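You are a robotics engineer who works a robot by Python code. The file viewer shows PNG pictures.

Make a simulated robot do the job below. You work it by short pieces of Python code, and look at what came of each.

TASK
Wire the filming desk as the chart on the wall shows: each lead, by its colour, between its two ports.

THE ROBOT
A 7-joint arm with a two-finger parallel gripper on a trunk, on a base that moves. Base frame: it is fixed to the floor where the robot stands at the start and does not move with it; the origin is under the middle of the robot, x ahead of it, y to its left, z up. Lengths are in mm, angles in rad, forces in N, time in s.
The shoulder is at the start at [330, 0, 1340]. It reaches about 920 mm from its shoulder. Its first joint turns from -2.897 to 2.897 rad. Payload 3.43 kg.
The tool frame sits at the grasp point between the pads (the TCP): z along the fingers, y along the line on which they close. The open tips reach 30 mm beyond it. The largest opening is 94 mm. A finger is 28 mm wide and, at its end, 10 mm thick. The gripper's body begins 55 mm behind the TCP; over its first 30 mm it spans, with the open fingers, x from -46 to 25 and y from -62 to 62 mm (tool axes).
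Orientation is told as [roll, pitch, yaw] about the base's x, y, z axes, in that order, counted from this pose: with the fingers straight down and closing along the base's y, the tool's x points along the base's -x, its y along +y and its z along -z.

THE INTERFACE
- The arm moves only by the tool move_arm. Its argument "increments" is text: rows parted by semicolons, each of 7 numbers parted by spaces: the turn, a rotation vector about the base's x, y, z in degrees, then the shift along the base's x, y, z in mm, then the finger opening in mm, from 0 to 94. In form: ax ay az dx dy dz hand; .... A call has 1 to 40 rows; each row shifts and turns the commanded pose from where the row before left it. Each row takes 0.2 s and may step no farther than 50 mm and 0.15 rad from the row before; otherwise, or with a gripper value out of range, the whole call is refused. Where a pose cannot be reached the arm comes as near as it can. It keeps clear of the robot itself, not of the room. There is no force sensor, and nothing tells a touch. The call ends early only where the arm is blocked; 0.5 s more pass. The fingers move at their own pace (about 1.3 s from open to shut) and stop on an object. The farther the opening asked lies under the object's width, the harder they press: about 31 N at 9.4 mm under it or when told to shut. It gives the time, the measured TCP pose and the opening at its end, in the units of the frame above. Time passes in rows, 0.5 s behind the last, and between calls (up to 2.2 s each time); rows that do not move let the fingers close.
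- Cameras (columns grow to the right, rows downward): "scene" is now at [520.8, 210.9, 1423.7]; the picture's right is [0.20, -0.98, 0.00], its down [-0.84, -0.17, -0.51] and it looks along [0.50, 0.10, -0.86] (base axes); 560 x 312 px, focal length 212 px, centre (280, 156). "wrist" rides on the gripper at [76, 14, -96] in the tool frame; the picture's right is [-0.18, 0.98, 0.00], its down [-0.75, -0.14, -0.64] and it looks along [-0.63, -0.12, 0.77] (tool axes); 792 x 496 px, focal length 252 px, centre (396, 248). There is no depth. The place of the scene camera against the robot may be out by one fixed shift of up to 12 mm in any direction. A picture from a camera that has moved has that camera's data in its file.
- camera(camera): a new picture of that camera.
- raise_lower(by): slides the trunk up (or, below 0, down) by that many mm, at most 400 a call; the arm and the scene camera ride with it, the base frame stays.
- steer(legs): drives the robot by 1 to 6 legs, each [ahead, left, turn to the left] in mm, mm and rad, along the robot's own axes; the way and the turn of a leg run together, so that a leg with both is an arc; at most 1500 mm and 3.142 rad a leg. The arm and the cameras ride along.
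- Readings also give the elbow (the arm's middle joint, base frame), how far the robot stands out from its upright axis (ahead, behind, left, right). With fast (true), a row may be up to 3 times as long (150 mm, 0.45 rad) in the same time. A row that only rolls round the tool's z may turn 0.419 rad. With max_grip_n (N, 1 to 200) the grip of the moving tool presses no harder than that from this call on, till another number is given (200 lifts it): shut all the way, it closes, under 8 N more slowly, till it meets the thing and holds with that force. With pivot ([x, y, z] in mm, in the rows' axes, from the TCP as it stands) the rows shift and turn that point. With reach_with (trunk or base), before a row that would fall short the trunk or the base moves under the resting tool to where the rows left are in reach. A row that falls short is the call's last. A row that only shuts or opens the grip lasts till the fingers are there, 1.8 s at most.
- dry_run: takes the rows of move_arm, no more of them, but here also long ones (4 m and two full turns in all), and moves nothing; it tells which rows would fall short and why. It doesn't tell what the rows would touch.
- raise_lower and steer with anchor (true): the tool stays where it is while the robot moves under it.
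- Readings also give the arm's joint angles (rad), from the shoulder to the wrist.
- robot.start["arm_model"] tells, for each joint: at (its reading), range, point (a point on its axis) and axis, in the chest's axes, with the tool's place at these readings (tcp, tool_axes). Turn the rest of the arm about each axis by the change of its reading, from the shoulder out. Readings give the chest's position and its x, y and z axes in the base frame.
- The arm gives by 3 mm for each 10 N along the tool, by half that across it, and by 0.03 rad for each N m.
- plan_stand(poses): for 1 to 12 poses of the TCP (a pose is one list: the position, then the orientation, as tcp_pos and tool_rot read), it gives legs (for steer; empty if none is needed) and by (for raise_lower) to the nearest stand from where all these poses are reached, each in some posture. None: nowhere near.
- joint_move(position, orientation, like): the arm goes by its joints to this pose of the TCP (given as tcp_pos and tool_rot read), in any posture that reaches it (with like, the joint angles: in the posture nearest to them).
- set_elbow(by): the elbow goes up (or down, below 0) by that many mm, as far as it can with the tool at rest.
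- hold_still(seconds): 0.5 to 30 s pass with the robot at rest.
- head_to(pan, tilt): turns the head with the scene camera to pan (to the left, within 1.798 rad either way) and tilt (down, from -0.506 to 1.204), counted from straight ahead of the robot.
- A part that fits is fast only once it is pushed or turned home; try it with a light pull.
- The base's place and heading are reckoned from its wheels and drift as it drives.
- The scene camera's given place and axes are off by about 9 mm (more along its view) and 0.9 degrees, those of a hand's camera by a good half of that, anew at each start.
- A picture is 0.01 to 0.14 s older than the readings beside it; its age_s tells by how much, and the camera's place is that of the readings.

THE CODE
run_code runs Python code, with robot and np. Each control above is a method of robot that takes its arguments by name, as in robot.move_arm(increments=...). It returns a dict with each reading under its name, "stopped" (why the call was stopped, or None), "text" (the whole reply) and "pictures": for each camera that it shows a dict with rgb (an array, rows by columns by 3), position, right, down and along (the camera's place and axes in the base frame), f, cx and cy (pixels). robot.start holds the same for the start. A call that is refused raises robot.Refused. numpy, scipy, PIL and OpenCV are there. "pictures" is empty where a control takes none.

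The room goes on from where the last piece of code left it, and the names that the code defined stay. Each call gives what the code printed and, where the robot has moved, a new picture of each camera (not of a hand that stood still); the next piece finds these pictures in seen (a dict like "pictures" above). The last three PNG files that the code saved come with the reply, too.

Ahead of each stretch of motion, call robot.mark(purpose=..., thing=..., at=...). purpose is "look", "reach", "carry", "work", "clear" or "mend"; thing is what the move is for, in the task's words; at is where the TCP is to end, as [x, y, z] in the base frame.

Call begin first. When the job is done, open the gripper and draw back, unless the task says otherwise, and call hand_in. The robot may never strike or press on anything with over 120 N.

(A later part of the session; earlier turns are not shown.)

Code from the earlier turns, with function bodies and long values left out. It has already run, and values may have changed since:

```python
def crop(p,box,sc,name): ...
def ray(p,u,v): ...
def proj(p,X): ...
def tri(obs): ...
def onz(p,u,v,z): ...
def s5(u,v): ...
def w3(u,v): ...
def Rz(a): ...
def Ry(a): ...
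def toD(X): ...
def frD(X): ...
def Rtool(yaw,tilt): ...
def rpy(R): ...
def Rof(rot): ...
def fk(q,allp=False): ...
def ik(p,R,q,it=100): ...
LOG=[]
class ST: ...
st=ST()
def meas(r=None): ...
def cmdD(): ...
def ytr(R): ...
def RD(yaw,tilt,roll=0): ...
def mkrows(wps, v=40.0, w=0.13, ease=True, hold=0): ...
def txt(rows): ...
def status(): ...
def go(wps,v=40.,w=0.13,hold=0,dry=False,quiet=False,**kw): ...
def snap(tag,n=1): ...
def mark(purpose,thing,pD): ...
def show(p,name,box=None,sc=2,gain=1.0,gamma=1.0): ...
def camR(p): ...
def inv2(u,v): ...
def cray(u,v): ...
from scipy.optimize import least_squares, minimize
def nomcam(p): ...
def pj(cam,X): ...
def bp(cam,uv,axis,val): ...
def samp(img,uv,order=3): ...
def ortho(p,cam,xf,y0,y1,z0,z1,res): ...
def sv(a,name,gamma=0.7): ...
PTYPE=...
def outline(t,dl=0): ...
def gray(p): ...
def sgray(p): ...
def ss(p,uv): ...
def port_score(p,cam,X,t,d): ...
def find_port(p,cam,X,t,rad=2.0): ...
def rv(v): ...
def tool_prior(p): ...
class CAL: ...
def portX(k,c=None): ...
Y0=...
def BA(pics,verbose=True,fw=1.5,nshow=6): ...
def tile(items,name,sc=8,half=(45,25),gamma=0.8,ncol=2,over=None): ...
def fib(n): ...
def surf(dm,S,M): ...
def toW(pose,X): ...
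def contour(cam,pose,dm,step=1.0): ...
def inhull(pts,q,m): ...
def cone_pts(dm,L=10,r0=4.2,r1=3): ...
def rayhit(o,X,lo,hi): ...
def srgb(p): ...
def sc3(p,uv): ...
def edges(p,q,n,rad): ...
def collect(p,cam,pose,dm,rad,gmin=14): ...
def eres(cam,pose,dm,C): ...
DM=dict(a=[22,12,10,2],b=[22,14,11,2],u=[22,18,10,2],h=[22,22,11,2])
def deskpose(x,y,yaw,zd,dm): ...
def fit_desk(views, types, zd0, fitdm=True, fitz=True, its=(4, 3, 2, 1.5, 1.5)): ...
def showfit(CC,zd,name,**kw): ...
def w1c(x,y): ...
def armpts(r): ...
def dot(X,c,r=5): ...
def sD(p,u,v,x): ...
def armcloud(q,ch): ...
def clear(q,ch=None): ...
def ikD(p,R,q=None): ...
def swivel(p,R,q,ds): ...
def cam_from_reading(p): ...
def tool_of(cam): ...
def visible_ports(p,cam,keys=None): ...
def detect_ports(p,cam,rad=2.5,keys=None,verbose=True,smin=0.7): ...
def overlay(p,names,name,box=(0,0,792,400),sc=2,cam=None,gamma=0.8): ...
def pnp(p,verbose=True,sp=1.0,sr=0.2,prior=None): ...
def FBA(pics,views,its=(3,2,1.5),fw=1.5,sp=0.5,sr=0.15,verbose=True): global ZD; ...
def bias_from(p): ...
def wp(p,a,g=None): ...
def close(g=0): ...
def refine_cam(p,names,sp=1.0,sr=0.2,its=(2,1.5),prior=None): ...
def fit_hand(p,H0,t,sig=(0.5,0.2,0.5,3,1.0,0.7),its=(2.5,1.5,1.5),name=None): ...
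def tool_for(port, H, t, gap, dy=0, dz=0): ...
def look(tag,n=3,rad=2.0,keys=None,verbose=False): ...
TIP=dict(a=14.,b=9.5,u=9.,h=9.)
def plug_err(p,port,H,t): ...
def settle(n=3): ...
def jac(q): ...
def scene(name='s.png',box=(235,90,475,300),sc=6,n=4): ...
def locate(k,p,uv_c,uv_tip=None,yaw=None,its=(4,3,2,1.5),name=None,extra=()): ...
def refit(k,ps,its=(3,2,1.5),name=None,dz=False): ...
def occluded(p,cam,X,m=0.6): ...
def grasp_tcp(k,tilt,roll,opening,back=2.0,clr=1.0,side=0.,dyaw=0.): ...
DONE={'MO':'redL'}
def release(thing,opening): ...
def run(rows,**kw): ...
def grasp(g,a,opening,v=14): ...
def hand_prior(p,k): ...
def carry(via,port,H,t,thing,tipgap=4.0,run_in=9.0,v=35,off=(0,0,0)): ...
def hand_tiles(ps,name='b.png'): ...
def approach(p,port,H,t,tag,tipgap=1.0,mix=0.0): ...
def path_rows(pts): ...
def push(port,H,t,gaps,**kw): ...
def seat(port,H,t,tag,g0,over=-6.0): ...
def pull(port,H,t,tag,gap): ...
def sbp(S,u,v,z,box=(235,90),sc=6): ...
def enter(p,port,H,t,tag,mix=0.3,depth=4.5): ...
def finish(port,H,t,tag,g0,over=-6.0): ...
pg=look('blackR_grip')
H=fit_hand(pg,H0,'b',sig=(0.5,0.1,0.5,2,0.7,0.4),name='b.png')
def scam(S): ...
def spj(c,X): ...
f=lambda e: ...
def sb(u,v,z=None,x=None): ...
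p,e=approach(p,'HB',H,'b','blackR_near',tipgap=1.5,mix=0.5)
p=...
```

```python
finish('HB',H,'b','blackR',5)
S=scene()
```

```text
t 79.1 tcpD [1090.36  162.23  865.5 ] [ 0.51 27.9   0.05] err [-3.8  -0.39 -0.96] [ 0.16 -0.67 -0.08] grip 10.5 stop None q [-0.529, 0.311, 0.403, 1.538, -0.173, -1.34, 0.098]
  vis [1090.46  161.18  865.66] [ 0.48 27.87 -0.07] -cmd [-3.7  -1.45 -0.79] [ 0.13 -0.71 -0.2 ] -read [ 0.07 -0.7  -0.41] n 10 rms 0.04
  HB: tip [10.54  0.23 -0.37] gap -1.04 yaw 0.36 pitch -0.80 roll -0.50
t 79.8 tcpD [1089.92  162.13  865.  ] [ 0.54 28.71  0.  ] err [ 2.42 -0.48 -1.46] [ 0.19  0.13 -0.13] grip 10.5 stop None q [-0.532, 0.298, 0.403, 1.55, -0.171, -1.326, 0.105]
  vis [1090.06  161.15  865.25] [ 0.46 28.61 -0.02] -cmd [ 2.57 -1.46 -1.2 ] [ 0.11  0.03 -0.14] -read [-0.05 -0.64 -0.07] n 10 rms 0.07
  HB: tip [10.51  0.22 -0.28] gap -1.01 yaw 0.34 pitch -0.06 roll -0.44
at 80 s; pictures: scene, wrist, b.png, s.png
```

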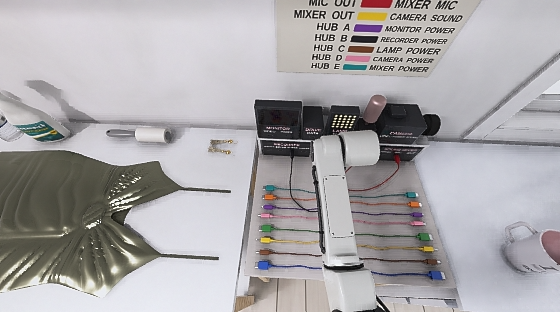

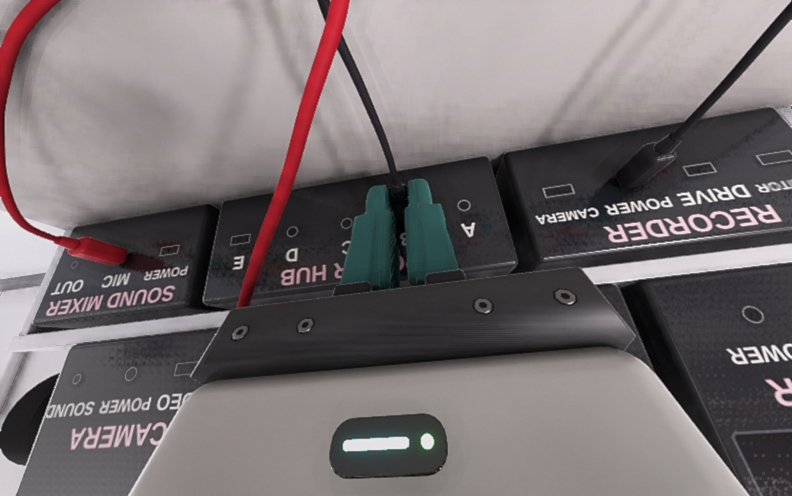

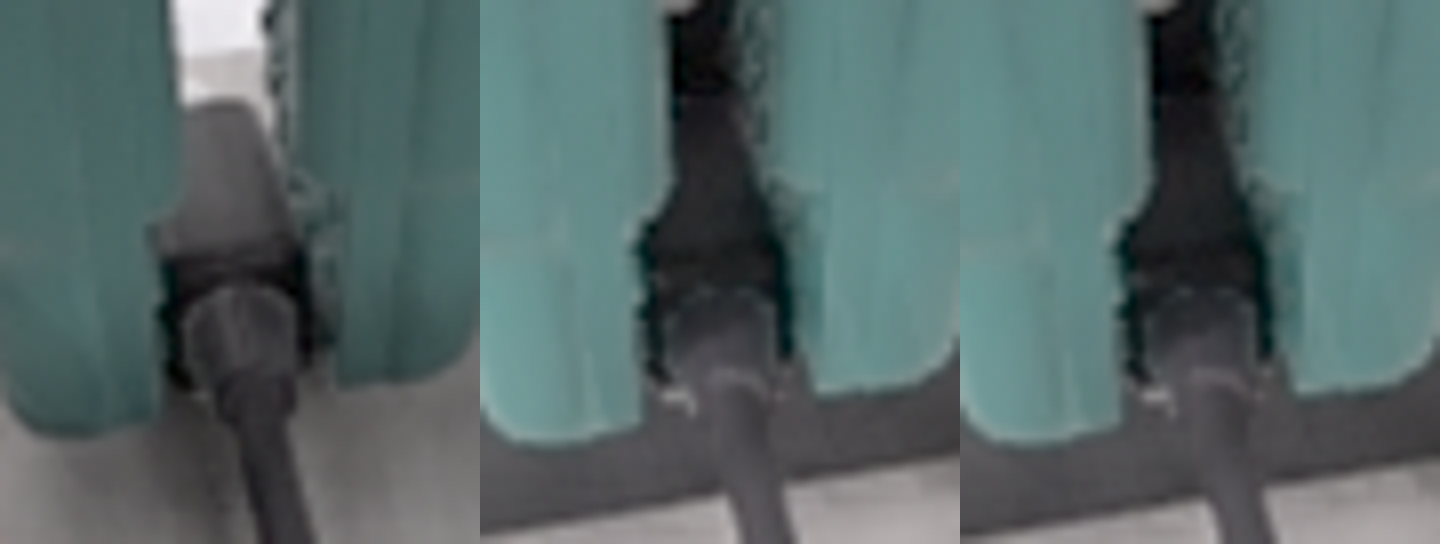

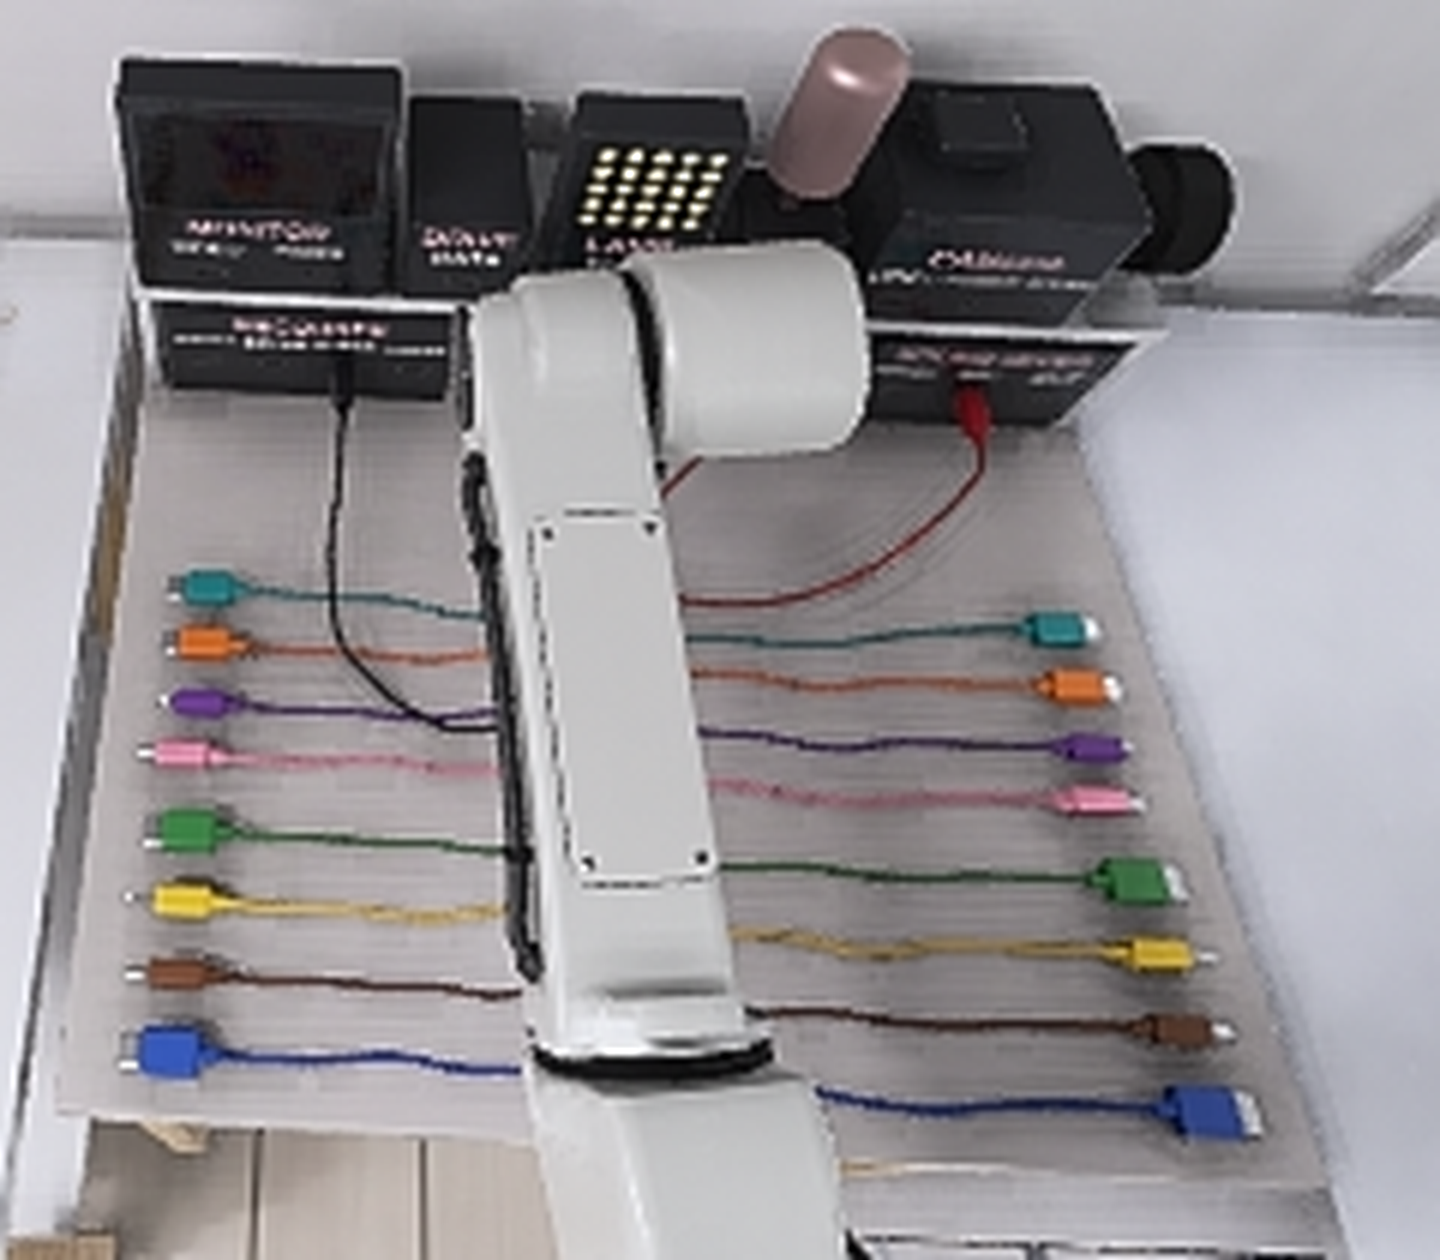

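```python
DONE['HB']='blackR'
release('black lead at HUB B',20)
st.bp=np.array([0.8,-0.4,-0.5]);st.ba=np.array([0,-0.1,0])
g,a=grasp_tcp('tealR',30,0,24);print(g,a)
mark('reach','teal lead, right plug',g)
p0=cmdD()[0]
go([(p0+[-14,3,35],(0,29,0),20),([1045,150,962],(-8,30,0),24),([1000,10,945],(-58,30,0),24),wp(g+[-2,6,26],a,24)],v=42,hold=1)
print(clear(st.r['joint angles']))
p=look('tealR_pre');refit('tealR',[p],its=(4,3,2,1.5),name='b.png');overlay(p,['tealR','orangeR','purpleR'],'a.png',(200,20,700,320),3)
def seated(port,ps,name=None):
    t=PTYPE[port];d=DM[t];N=Rz(-CAL.sl);X=portX(port);x=np.zeros(6)
    pose=lambda x:(X+N@(np.array([-13,0,0])+x[:3]),N@rv(np.radians(x[3:])))
    for rad in(3,2,1.5):
        CC=[(p,collect(p,p['cam'],pose(x),d,rad,gmin=12)) for p in ps]
        x=least_squares(lambda x:np.concatenate([eres(p['cam'],pose(x),d,C)/0.4 for p,C in CC]+[x/[3,0.15,0.15,3,1,1]]),x,loss='soft_l1').x
    print(port,'seated dx,dy,dz,roll,pitch,yaw',x,[(len(C[0]),eres(p['cam'],pose(x),d,C).std().round(2).item()) for p,C in CC])
    if name: tile([(p,pj(p['cam'],pose(x)[0])) for p,C in CC],name,sc=6,half=(56,36),ncol=min(2,len(CC)),over=[[(contour(p['cam'],pose(x),d,1)[2],(0,255,255)),(C[2],(255,255,0))] for p,C in CC],gamma=0.6)
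def T(tag): return [q for q in LOG if q['tag']==tag][-1]
seated('MO',[T('redR_hov'),T('blackL_hov')],'c.png');seated('XM',[T('blackR_pre'),T('blackR_hov')]);seated('RP',[T('blackR_hov')])
```

```text
t 80.6 tcpD [1088.95  162.36  865.4 ] [ 0.54 28.82  0.  ] err [ 1.45 -0.25 -1.06] [ 0.19  0.24 -0.13] grip 19.7 stop None q [-0.534, 0.295, 0.403, 1.552, -0.171, -1.325, 0.106]
[996.3  -62.82 833.53] [-90.29  30.     0.  ]
t 84.0 tcpD [995.16 -57.85 860.8 ] [-90.45  29.85   0.2 ] err [ 1.66 -1.43  0.77] [-0.15 -0.25  0.2 ] grip 23.7 stop None q [-0.408, 0.375, 0.654, 1.384, -0.731, -1.553, 1.316]
(np.float64(56.2), array([1064.,  122.,  992.]), array([ 996.,   44., 1038.]), np.float64(927.0))
  vis [995.02 -58.77 860.18] [-90.48  29.89   0.16] -cmd [ 1.52 -2.35  0.14] [-0.19 -0.21  0.16] -read [ 0.15  0.14 -0.05] n 1 rms 0.00
   tealR [996.26 -77.92 -86.98  -0.  ] [(100, 0.25)]
MO seated dx,dy,dz,roll,pitch,yaw [ 0.35  0.17  0.17 -3.67  0.72 -4.4 ] [(155, 0.38), (136, 0.41)]
XM seated dx,dy,dz,roll,pitch,yaw [ 0.03  0.67  0.41 -4.54 -1.45  1.49] [(154, 0.33), (105, 0.23)]
RP seated dx,dy,dz,roll,pitch,yaw [ 0.41  0.02  0.3  -0.33 -0.69 -0.91] [(104, 0.13)]
at 84 s; pictures: scene, wrist, b.png, a.png, c.png
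```

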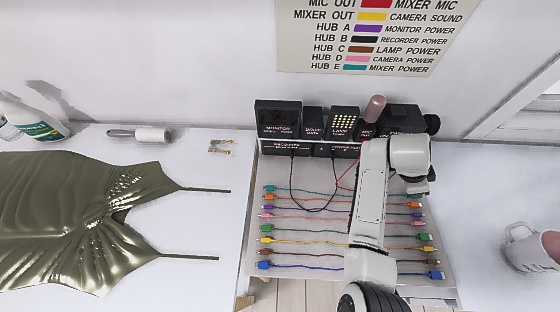

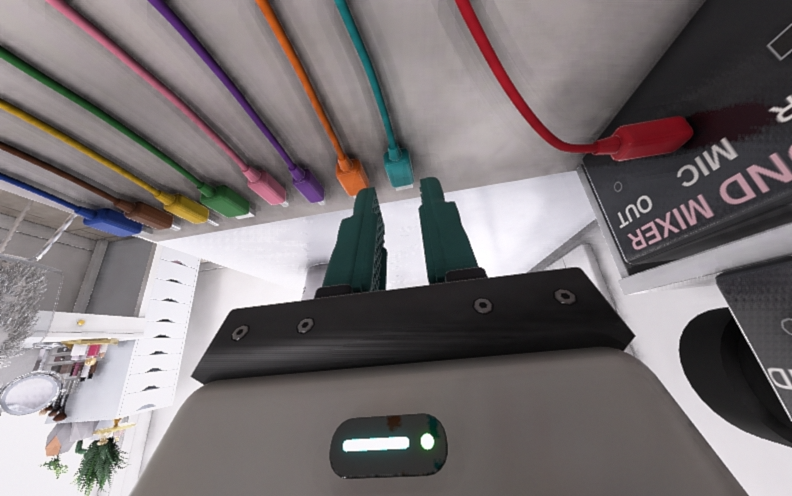

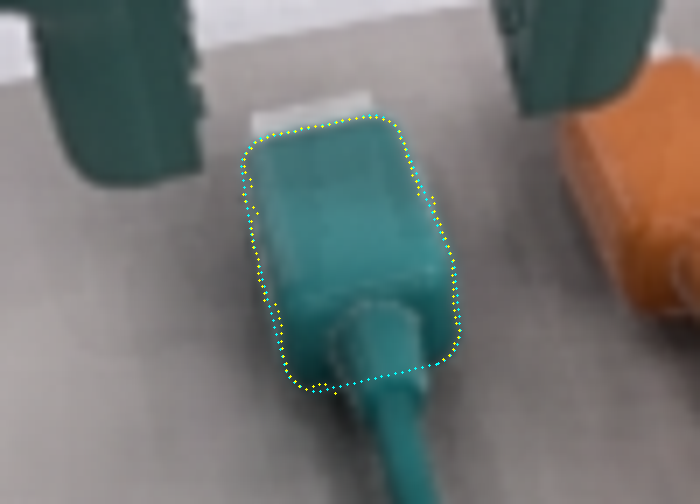

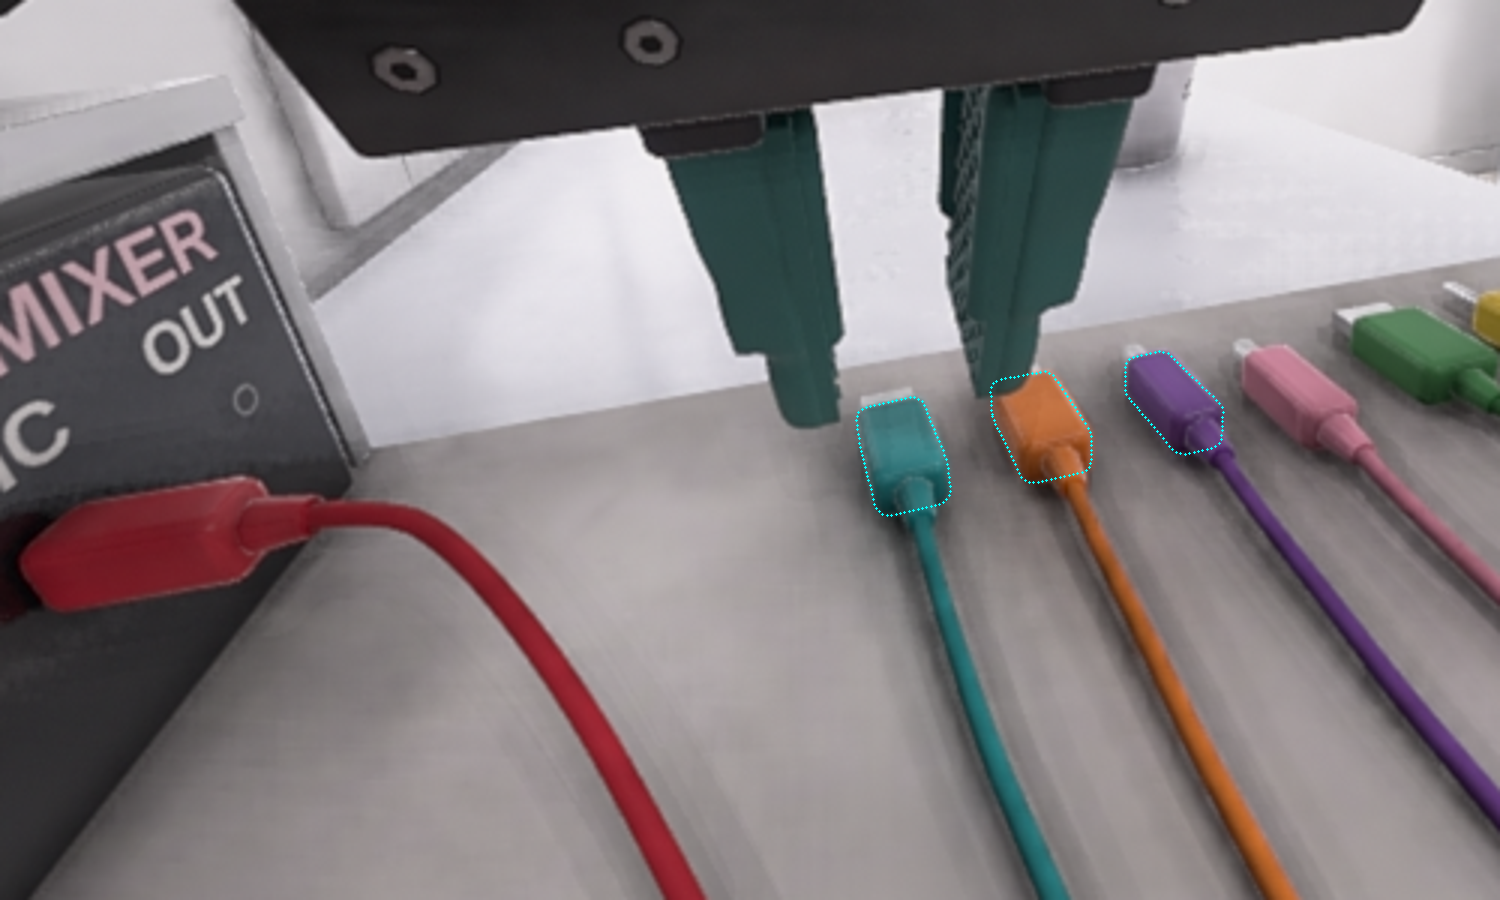

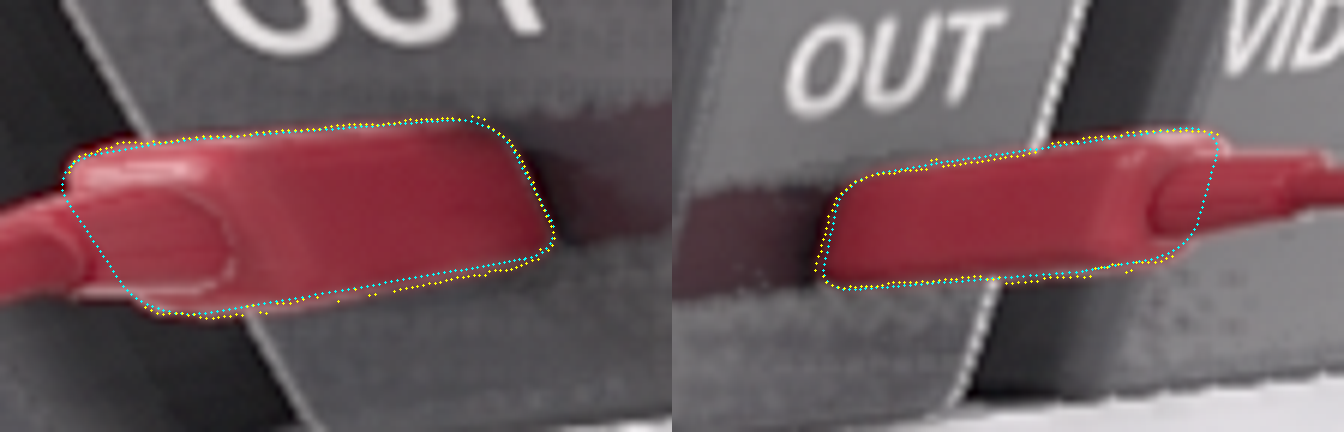

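```python
st.bp=np.array([1.2,-1.3,-0.2]);st.ba=np.array([-0.1,-0.15,0])
g,a=grasp_tcp('tealR',30,0,24,back=2.5,clr=1.3,side=1.3)
grasp(g,a,24)
pg=look('tealR_grip');print(list(pg['obs']))
H0=hand_prior(pg,'tealR');H=fit_hand(pg,H0,'u',sig=(0.5,0.1,0.5,0.5,0.7,0.4),name='c.png')
if 14<st.r['gripper_width']<16:
    st.bp=np.array([0.6,0.0,-0.9]);st.ba=np.array([0,-0.1,0])
    p0=cmdD()[0]
    carry([(p0+[2,3,26],(-84,30,0),0),([1035,-22,888],(-25,30,0),0)],'XP',H,'u','teal lead to MIXER POWER',tipgap=3.5,run_in=7,off=np.array([0,0,3]))
    p=look('tealR_hov');plug_err(p,'XP',H,'u');hand_tiles([pg,p]);print(list(p['obs']))
    show(p,'a.png',(0,0,792,330),2,gamma=0.7)
```

```text
t 85.7 tcpD [996.1  -61.26 833.3 ] [-86.98  29.85  -0.05] err [ 0.62 -1.31 -0.73] [-0.1  -0.3  -0.05] grip 14.5 stop None q [-0.398, 0.351, 0.644, 1.333, -0.71, -1.47, 1.304]
  vis [996.21 -61.   833.98] [-87.01  29.86  -0.02] -cmd [ 0.73 -1.05 -0.05] [-0.13 -0.29 -0.02] -read [ 0.4   0.34 -0.01] n 1 rms 0.00
['XO']
  off-centre before closing -0.83 yaw diff -0.0
  finger front corner behind body front 2.8, low corner [-14.1    0.    -4.56]
in hand: d [ 0.02 -0.09  0.18  0.17  0.55 -0.2 ] sd [0.42 0.11 0.25 0.5  0.61 0.41] n 32 rms 0.42
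rows 18
t 89.4 tcpD [1076.99   -8.28  865.2 ] [ 0.28 30.42  0.05] err [ 1.25 -0.4  -1.24] [-0.05 -0.09  0.22] grip 14.5 stop None q [-0.229, 0.305, 0.487, 1.58, 0.002, -1.335, -0.283]
  vis [1076.85   -8.26  865.3 ] [ 0.18 30.48 -0.08] -cmd [ 1.1  -0.38 -1.14] [-0.15 -0.03  0.09] -read [-0.17  0.11  0.04] n 6 rms 0.05
  XP: tip [-2.96 -0.44 -0.19] gap 11.96 yaw -0.15 pitch 0.07 roll 0.09
['LP', 'HA', 'HC', 'HD', 'HE', 'XO']
at 89 s; pictures: scene, wrist, c.png, b.png, a.png
```

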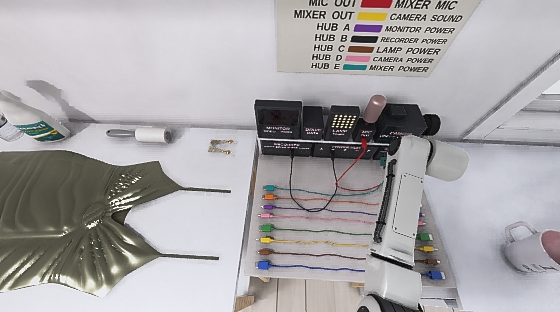

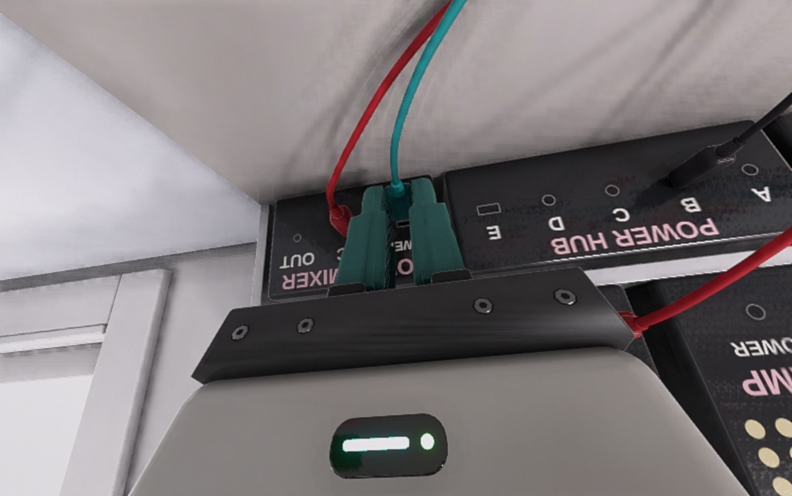

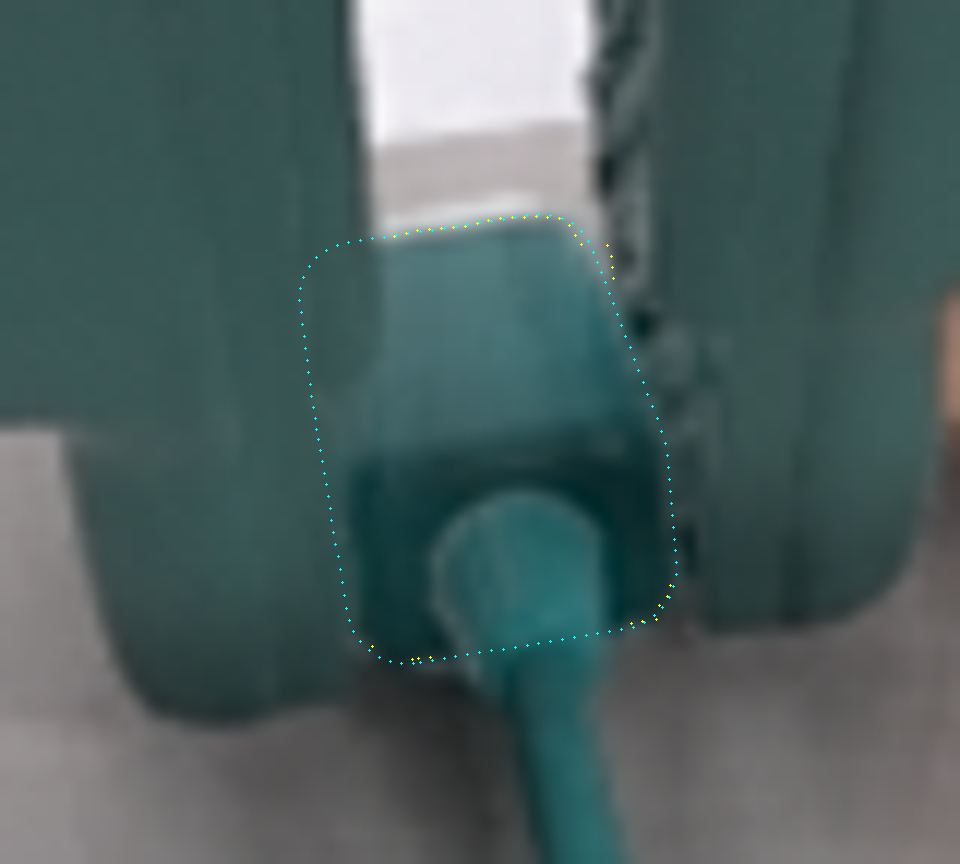

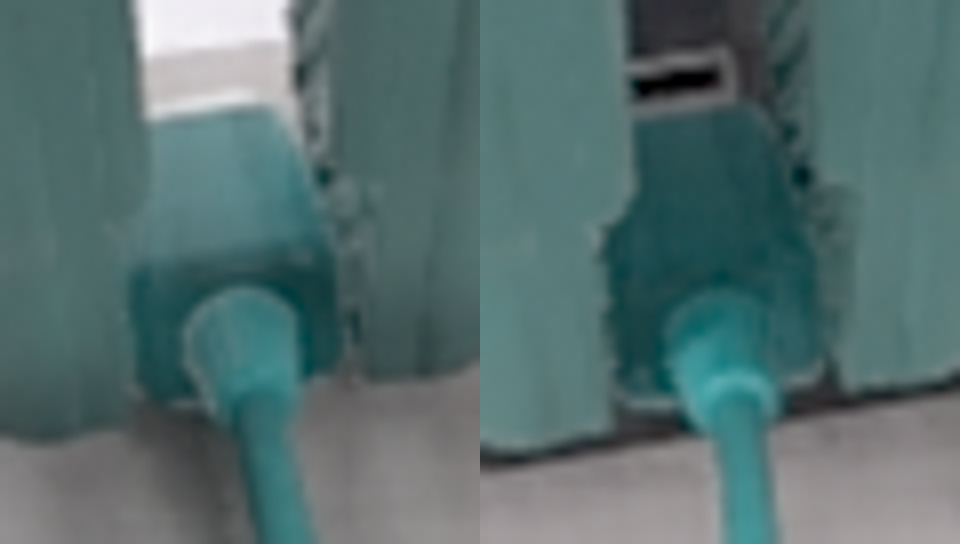

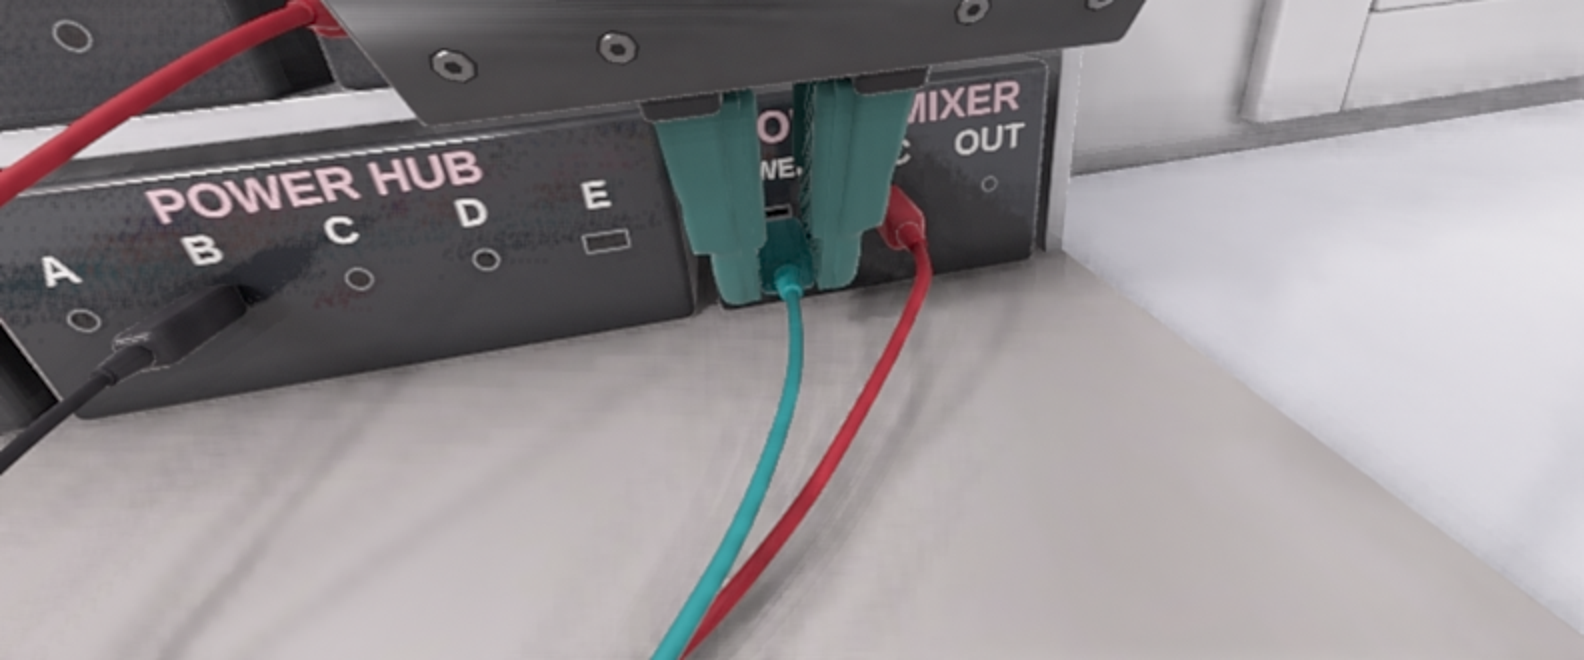

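```python
def plug_in(p,port,H,t,tag,thing):
    mark('work',thing,tool_for(port,H,t,0)[0])
    e,gap=plug_err(p,port,H,t)
    if np.hypot(*e[1:])>1.15:
        p,(e,gap)=approach(p,port,H,t,tag+'_near',tipgap=1.5,mix=0.35)
        if np.hypot(*e[1:])>1.2: print('still off');return
    p,gap=enter(p,port,H,t,tag,mix=0.3)
    if TIP[t]-gap<2.0:
        print('did not enter');hand_tiles([pg,p]);return
    finish(port,H,t,tag,TIP[t]-4.5)
plug_in(p,'XP',H,'u','tealR','teal lead into MIXER POWER')
S=scene()
```

```text
XP: tip [-2.96 -0.44 -0.19] gap 11.96 yaw -0.15 pitch 0.07 roll 0.09
  XP: tip [-2.96 -0.44 -0.19] gap 11.96 yaw -0.15 pitch 0.07 roll 0.09
t 90.7 tcpD [1082.55   -8.26  865.1 ] [ 0.45 30.02 -0.35] err [-0.84 -0.67 -1.51] [ 0.01 -0.44 -0.11] grip 14.5 stop None q [-0.22, 0.326, 0.48, 1.552, -0.01, -1.335, -0.29]
  vis [1082.87   -8.25  865.59] [ 0.4  30.07 -0.4 ] -cmd [-0.52 -0.66 -1.02] [-0.04 -0.39 -0.16] -read [-0.1   0.01  0.47] n 6 rms 0.04
  XP: tip [ 2.86 -0.46 -0.18] gap 6.14 yaw 0.07 pitch -0.34 roll -0.23
t 91.8 tcpD [1089.35   -7.3   865.4 ] [ 0.57 29.56 -0.15] err [-4.54  0.26 -1.21] [ 0.13 -0.9   0.09] grip 14.5 stop None q [-0.209, 0.353, 0.476, 1.518, -0.019, -1.337, -0.295]
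  vis [1089.84   -8.03  865.92] [ 0.53 29.51 -0.25] -cmd [-4.05 -0.46 -0.69] [ 0.09 -0.95 -0.01] -read [-0.23 -0.32 -0.13] n 5 rms 0.04
  XP: tip [ 9.55 -0.09 -0.23] gap -0.55 yaw 0.19 pitch -0.90 roll -0.08
t 92.5 tcpD [1089.06   -7.23  865.  ] [ 0.51 30.08 -0.25] err [ 2.32  0.35 -1.61] [ 0.07 -0.38 -0.01] grip 14.5 stop None q [-0.213, 0.342, 0.476, 1.531, -0.014, -1.326, -0.293]
  vis [1089.56   -7.98  865.56] [ 0.49 30.16 -0.31] -cmd [ 2.81 -0.4  -1.05] [ 0.05 -0.3  -0.08] -read [ 0.59 -0.54  0.48] n 5 rms 0.04
  XP: tip [ 9.59 -0.1  -0.15] gap -0.59 yaw 0.16 pitch -0.25 roll -0.14
at 93 s; pictures: scene, wrist, b.png, s.png
```

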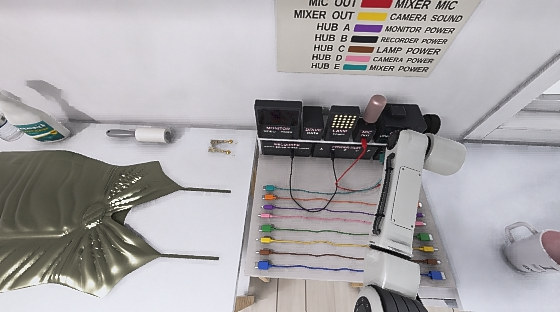

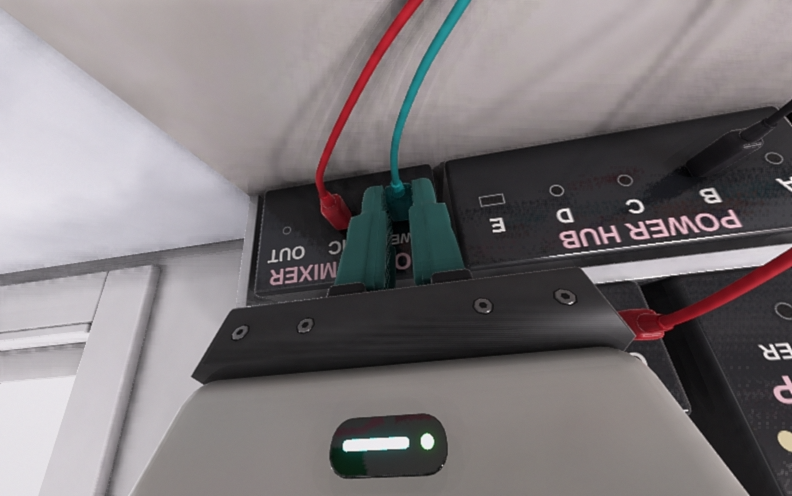

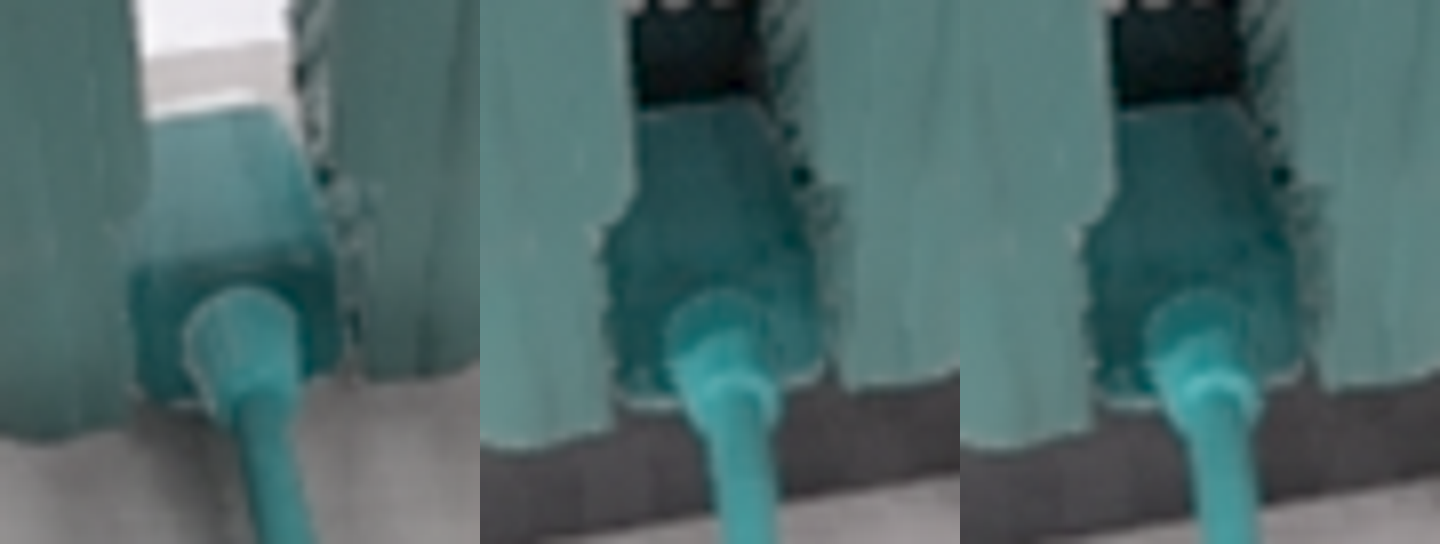

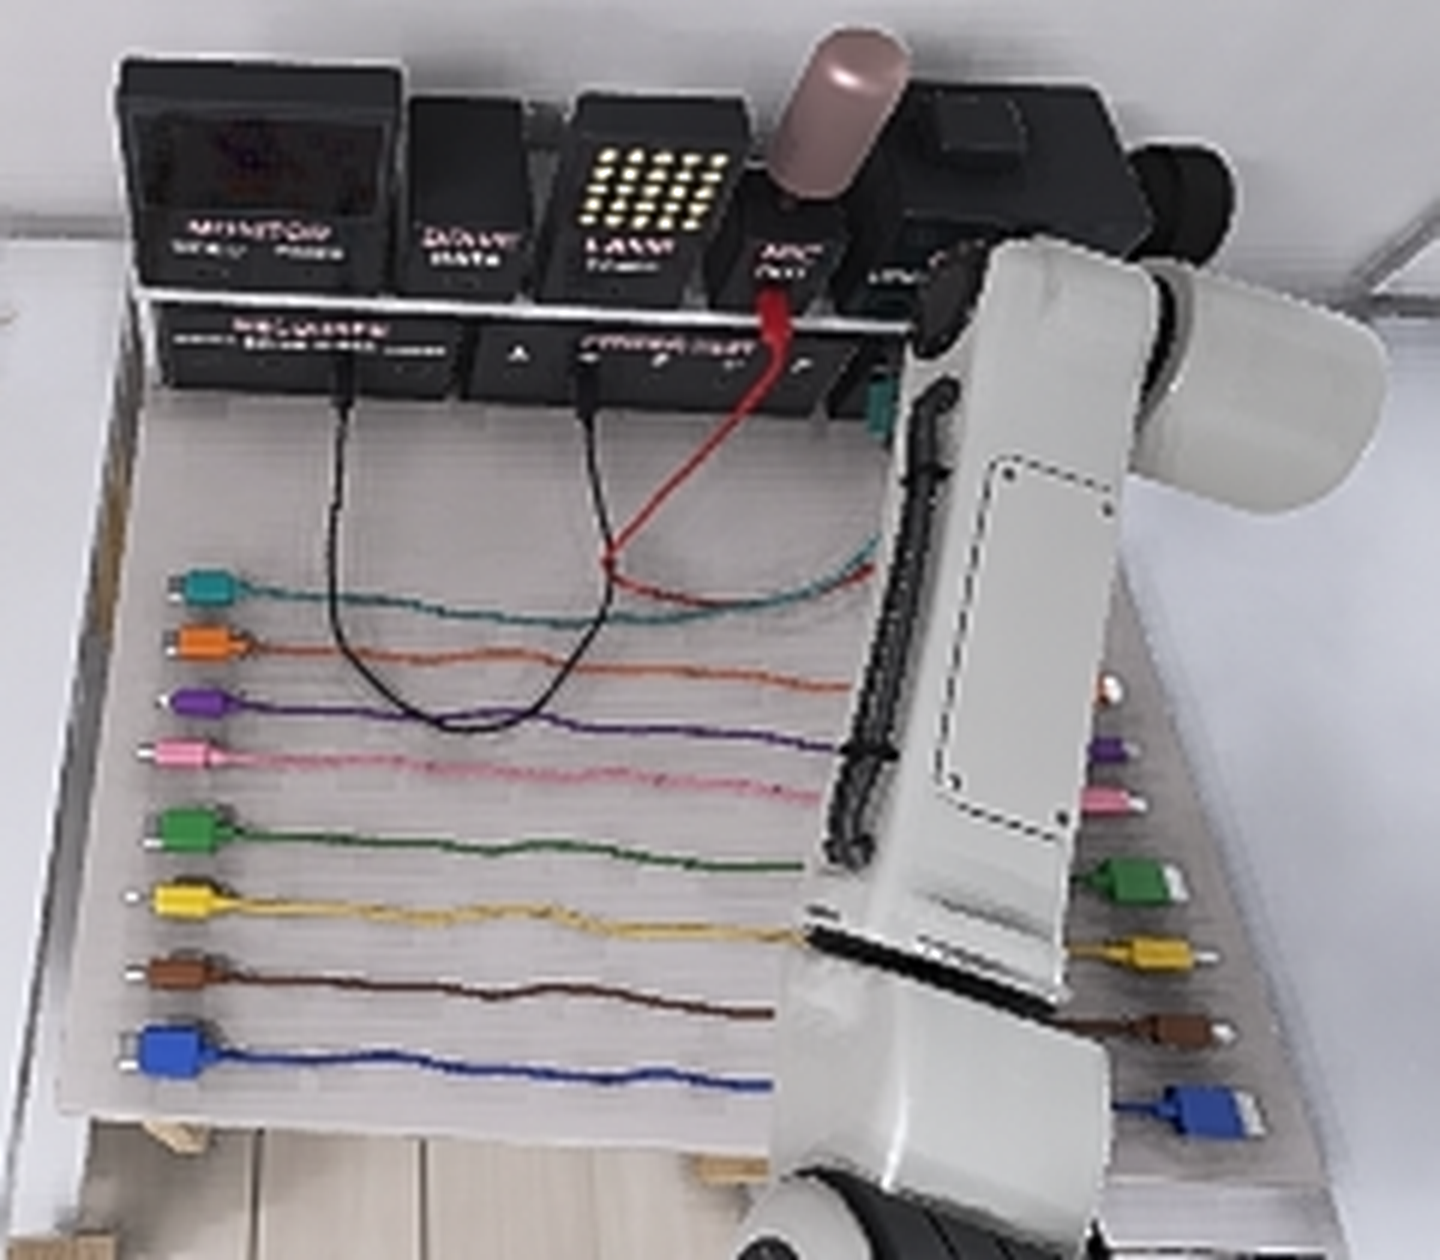

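```python
DONE['XP']='tealR'
release('teal lead at MIXER POWER',23)
st.bp=np.array([0.4,0.,-1.3]);st.ba=np.array([0,-0.1,0])
g,a=grasp_tcp('tealL',34,0,24);print(g,a)
mark('reach','teal lead, left plug',g)
p0=cmdD()[0]
go([(p0+[-18,0,30],(0,30,0),23),([1000,60,955],(20,32,0),24),([985,255,930],(68,34,0),24),wp(g+[0,-6,26],a,24)],v=42,hold=1)
print(clear(st.r['joint angles']))
p=look('tealL_pre');refit('tealL',[p],its=(4,3,2,1.5),name='b.png');overlay(p,['tealL','orangeL','purpleL'],'a.png',(100,20,600,320),3)
```

```text
t 93.3 tcpD [1088.91   -9.15  866.  ] [ 0.51 30.08 -0.25] err [ 2.17 -1.57 -0.61] [ 0.07 -0.38 -0.01] grip 22.8 stop None q [-0.211, 0.342, 0.478, 1.532, -0.012, -1.328, -0.297]
[995.97 341.3  833.25] [90.47 34.    0.  ]
t 97.0 tcpD [998.98 335.25 860.5 ] [90.64 33.92  0.05] err [ 3.41 -0.05 -0.05] [ 0.17 -0.18  0.05] grip 23.5 stop None q [-0.478, 0.304, 0.204, 1.592, 0.513, -1.702, -1.19]
(np.float64(66.0), array([1054.,  206., 1027.]), array([1000.,  221., 1030.]), np.float64(921.0))
  vis [998.69 334.32 860.26] [90.56 33.82 -0.01] -cmd [ 3.12 -0.99 -0.29] [ 0.09 -0.28 -0.01] -read [ 0.05 -1.14  0.12] n 3 rms 0.02
   tealL [995.59 358.7   90.61  -0.  ] [(95, 0.25)]
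at 97 s; pictures: scene, wrist, b.png, a.png
```

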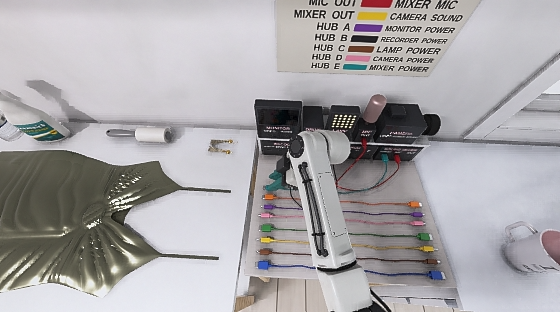

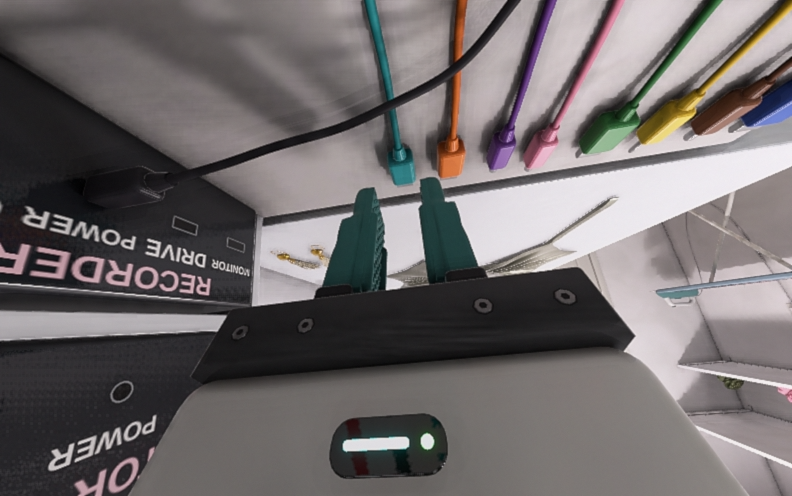

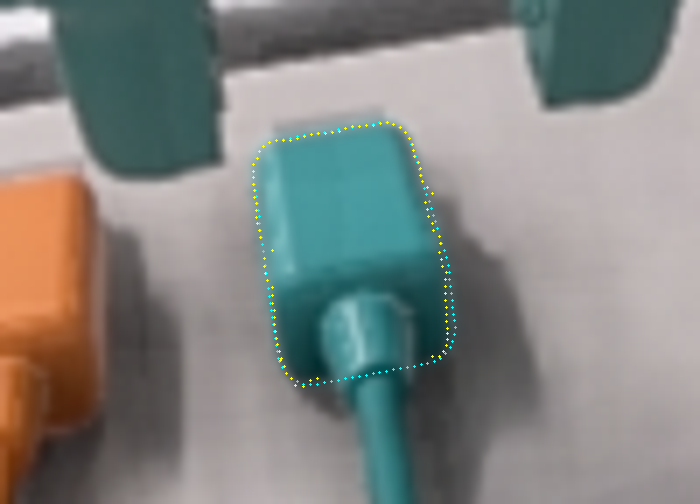

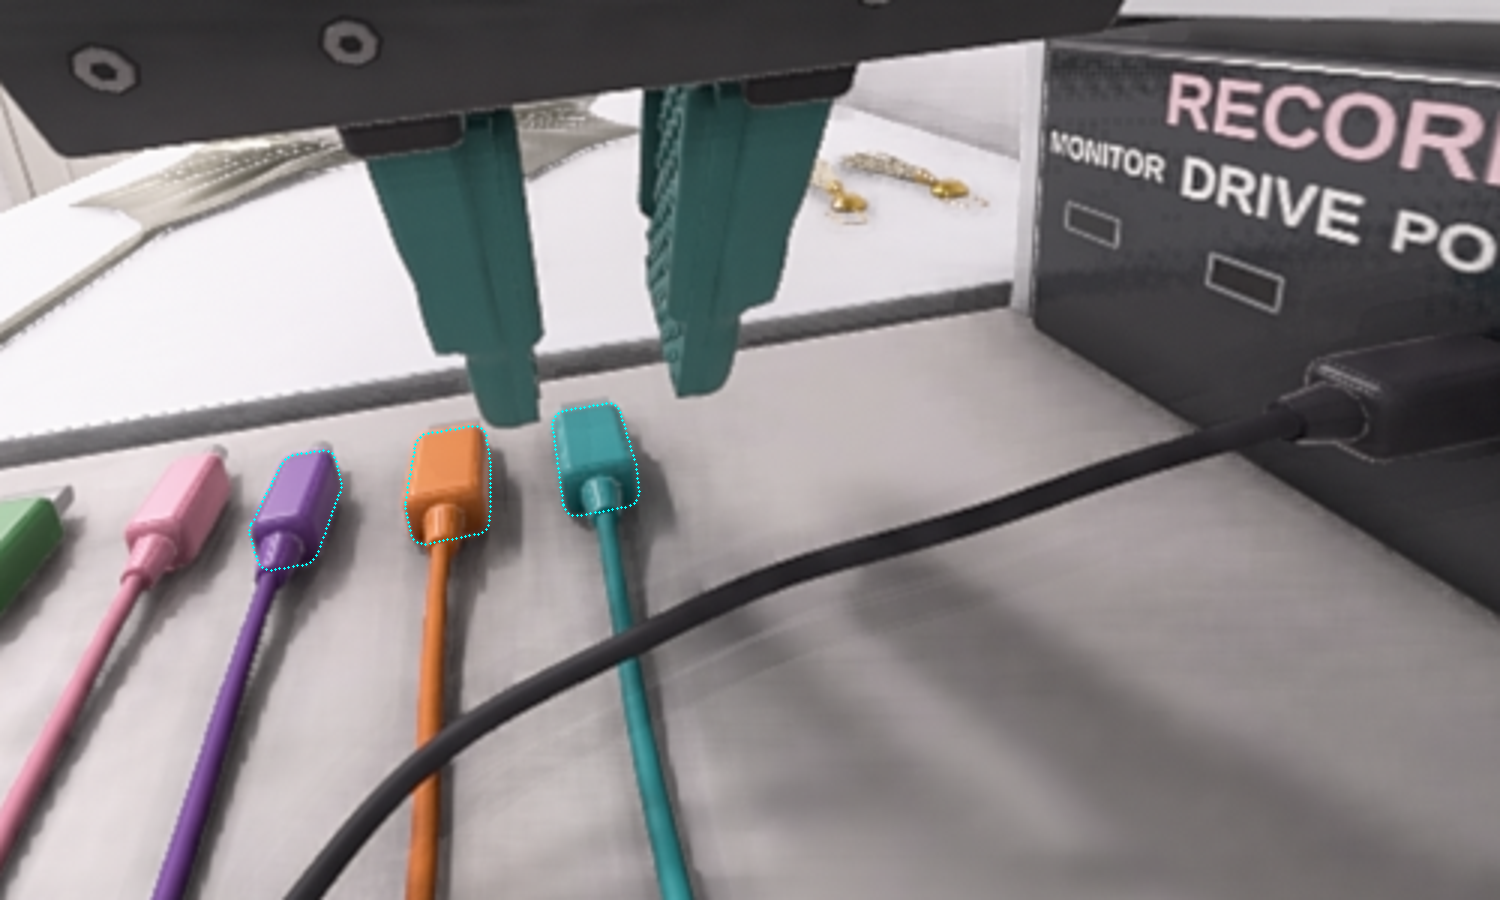

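```python
st.bp=np.array([1.5,-0.4,-0.8]);st.ba=np.array([0,-0.15,0])
g,a=grasp_tcp('tealL',34,0,24,back=2.5,clr=1.3,side=-0.8)
grasp(g,a,24)
pg=look('tealL_grip');print(list(pg['obs']))
H0=hand_prior(pg,'tealL');H=fit_hand(pg,H0,'u',sig=(0.5,0.1,0.5,0.5,0.7,0.4),name='c.png')
if 14<st.r['gripper_width']<16:
    mark('carry','teal lead to HUB E',tool_for('HE',H,'u',0)[0])
    p0=cmdD()[0]
    W=[(p0+[-5,-2,22],(91,34,0),0),([900,295,860],(100,34,0),0),([862,170,872],(80,34,0),0),([915,75,892],(35,34,0),0),([985,48,890],(5,34,0),0)]
    go(W,v=36,dry=True);go(W,v=36,hold=1);print(st.r['elbow'])
    p=look('tealL_way');show(p,'a.png',(0,0,792,330),2,gamma=0.7);S=scene()
```

```text
t 98.7 tcpD [996.61 340.44 833.1 ] [90.61 33.92 -0.  ] err [ 1.54 -0.78 -1.25] [-0.   -0.23 -0.  ] grip 14.8 stop None q [-0.482, 0.293, 0.194, 1.522, 0.511, -1.623, -1.216]
  vis [996.69 340.01 832.85] [90.52 33.88 -0.01] -cmd [ 1.61 -1.21 -1.5 ] [-0.09 -0.27 -0.01] -read [ 0.43 -1.25 -0.25] n 2 rms 0.01
['RM', 'RD']
  off-centre before closing 0.92 yaw diff -0.1
  finger front corner behind body front 3.3, low corner [-13.59   0.    -5.41]
in hand: d [ 0.29  0.01  0.07  0.07  0.43 -0.15] sd [0.44 0.07 0.22 0.48 0.64 0.35] n 47 rms 0.23
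19 every row is in reach
t 103.0 tcpD [986.32  47.11 889.3 ] [ 5.21 33.92  0.05] err [ 1.32 -0.89 -0.7 ] [ 0.21 -0.08  0.05] grip 14.9 stop None q [-0.197, -0.026, 0.258, 2.007, 0.094, -1.398, -0.141]
[514.6, 245.7, 966.1]
  vis [985.34  46.16 889.76] [ 5.14 33.86  0.01] -cmd [ 0.34 -1.84 -0.24] [ 0.14 -0.14  0.01] -read [-0.11 -0.48  0.58] n 6 rms 0.04
at 103 s; pictures: scene, wrist, c.png, a.png, s.png
```

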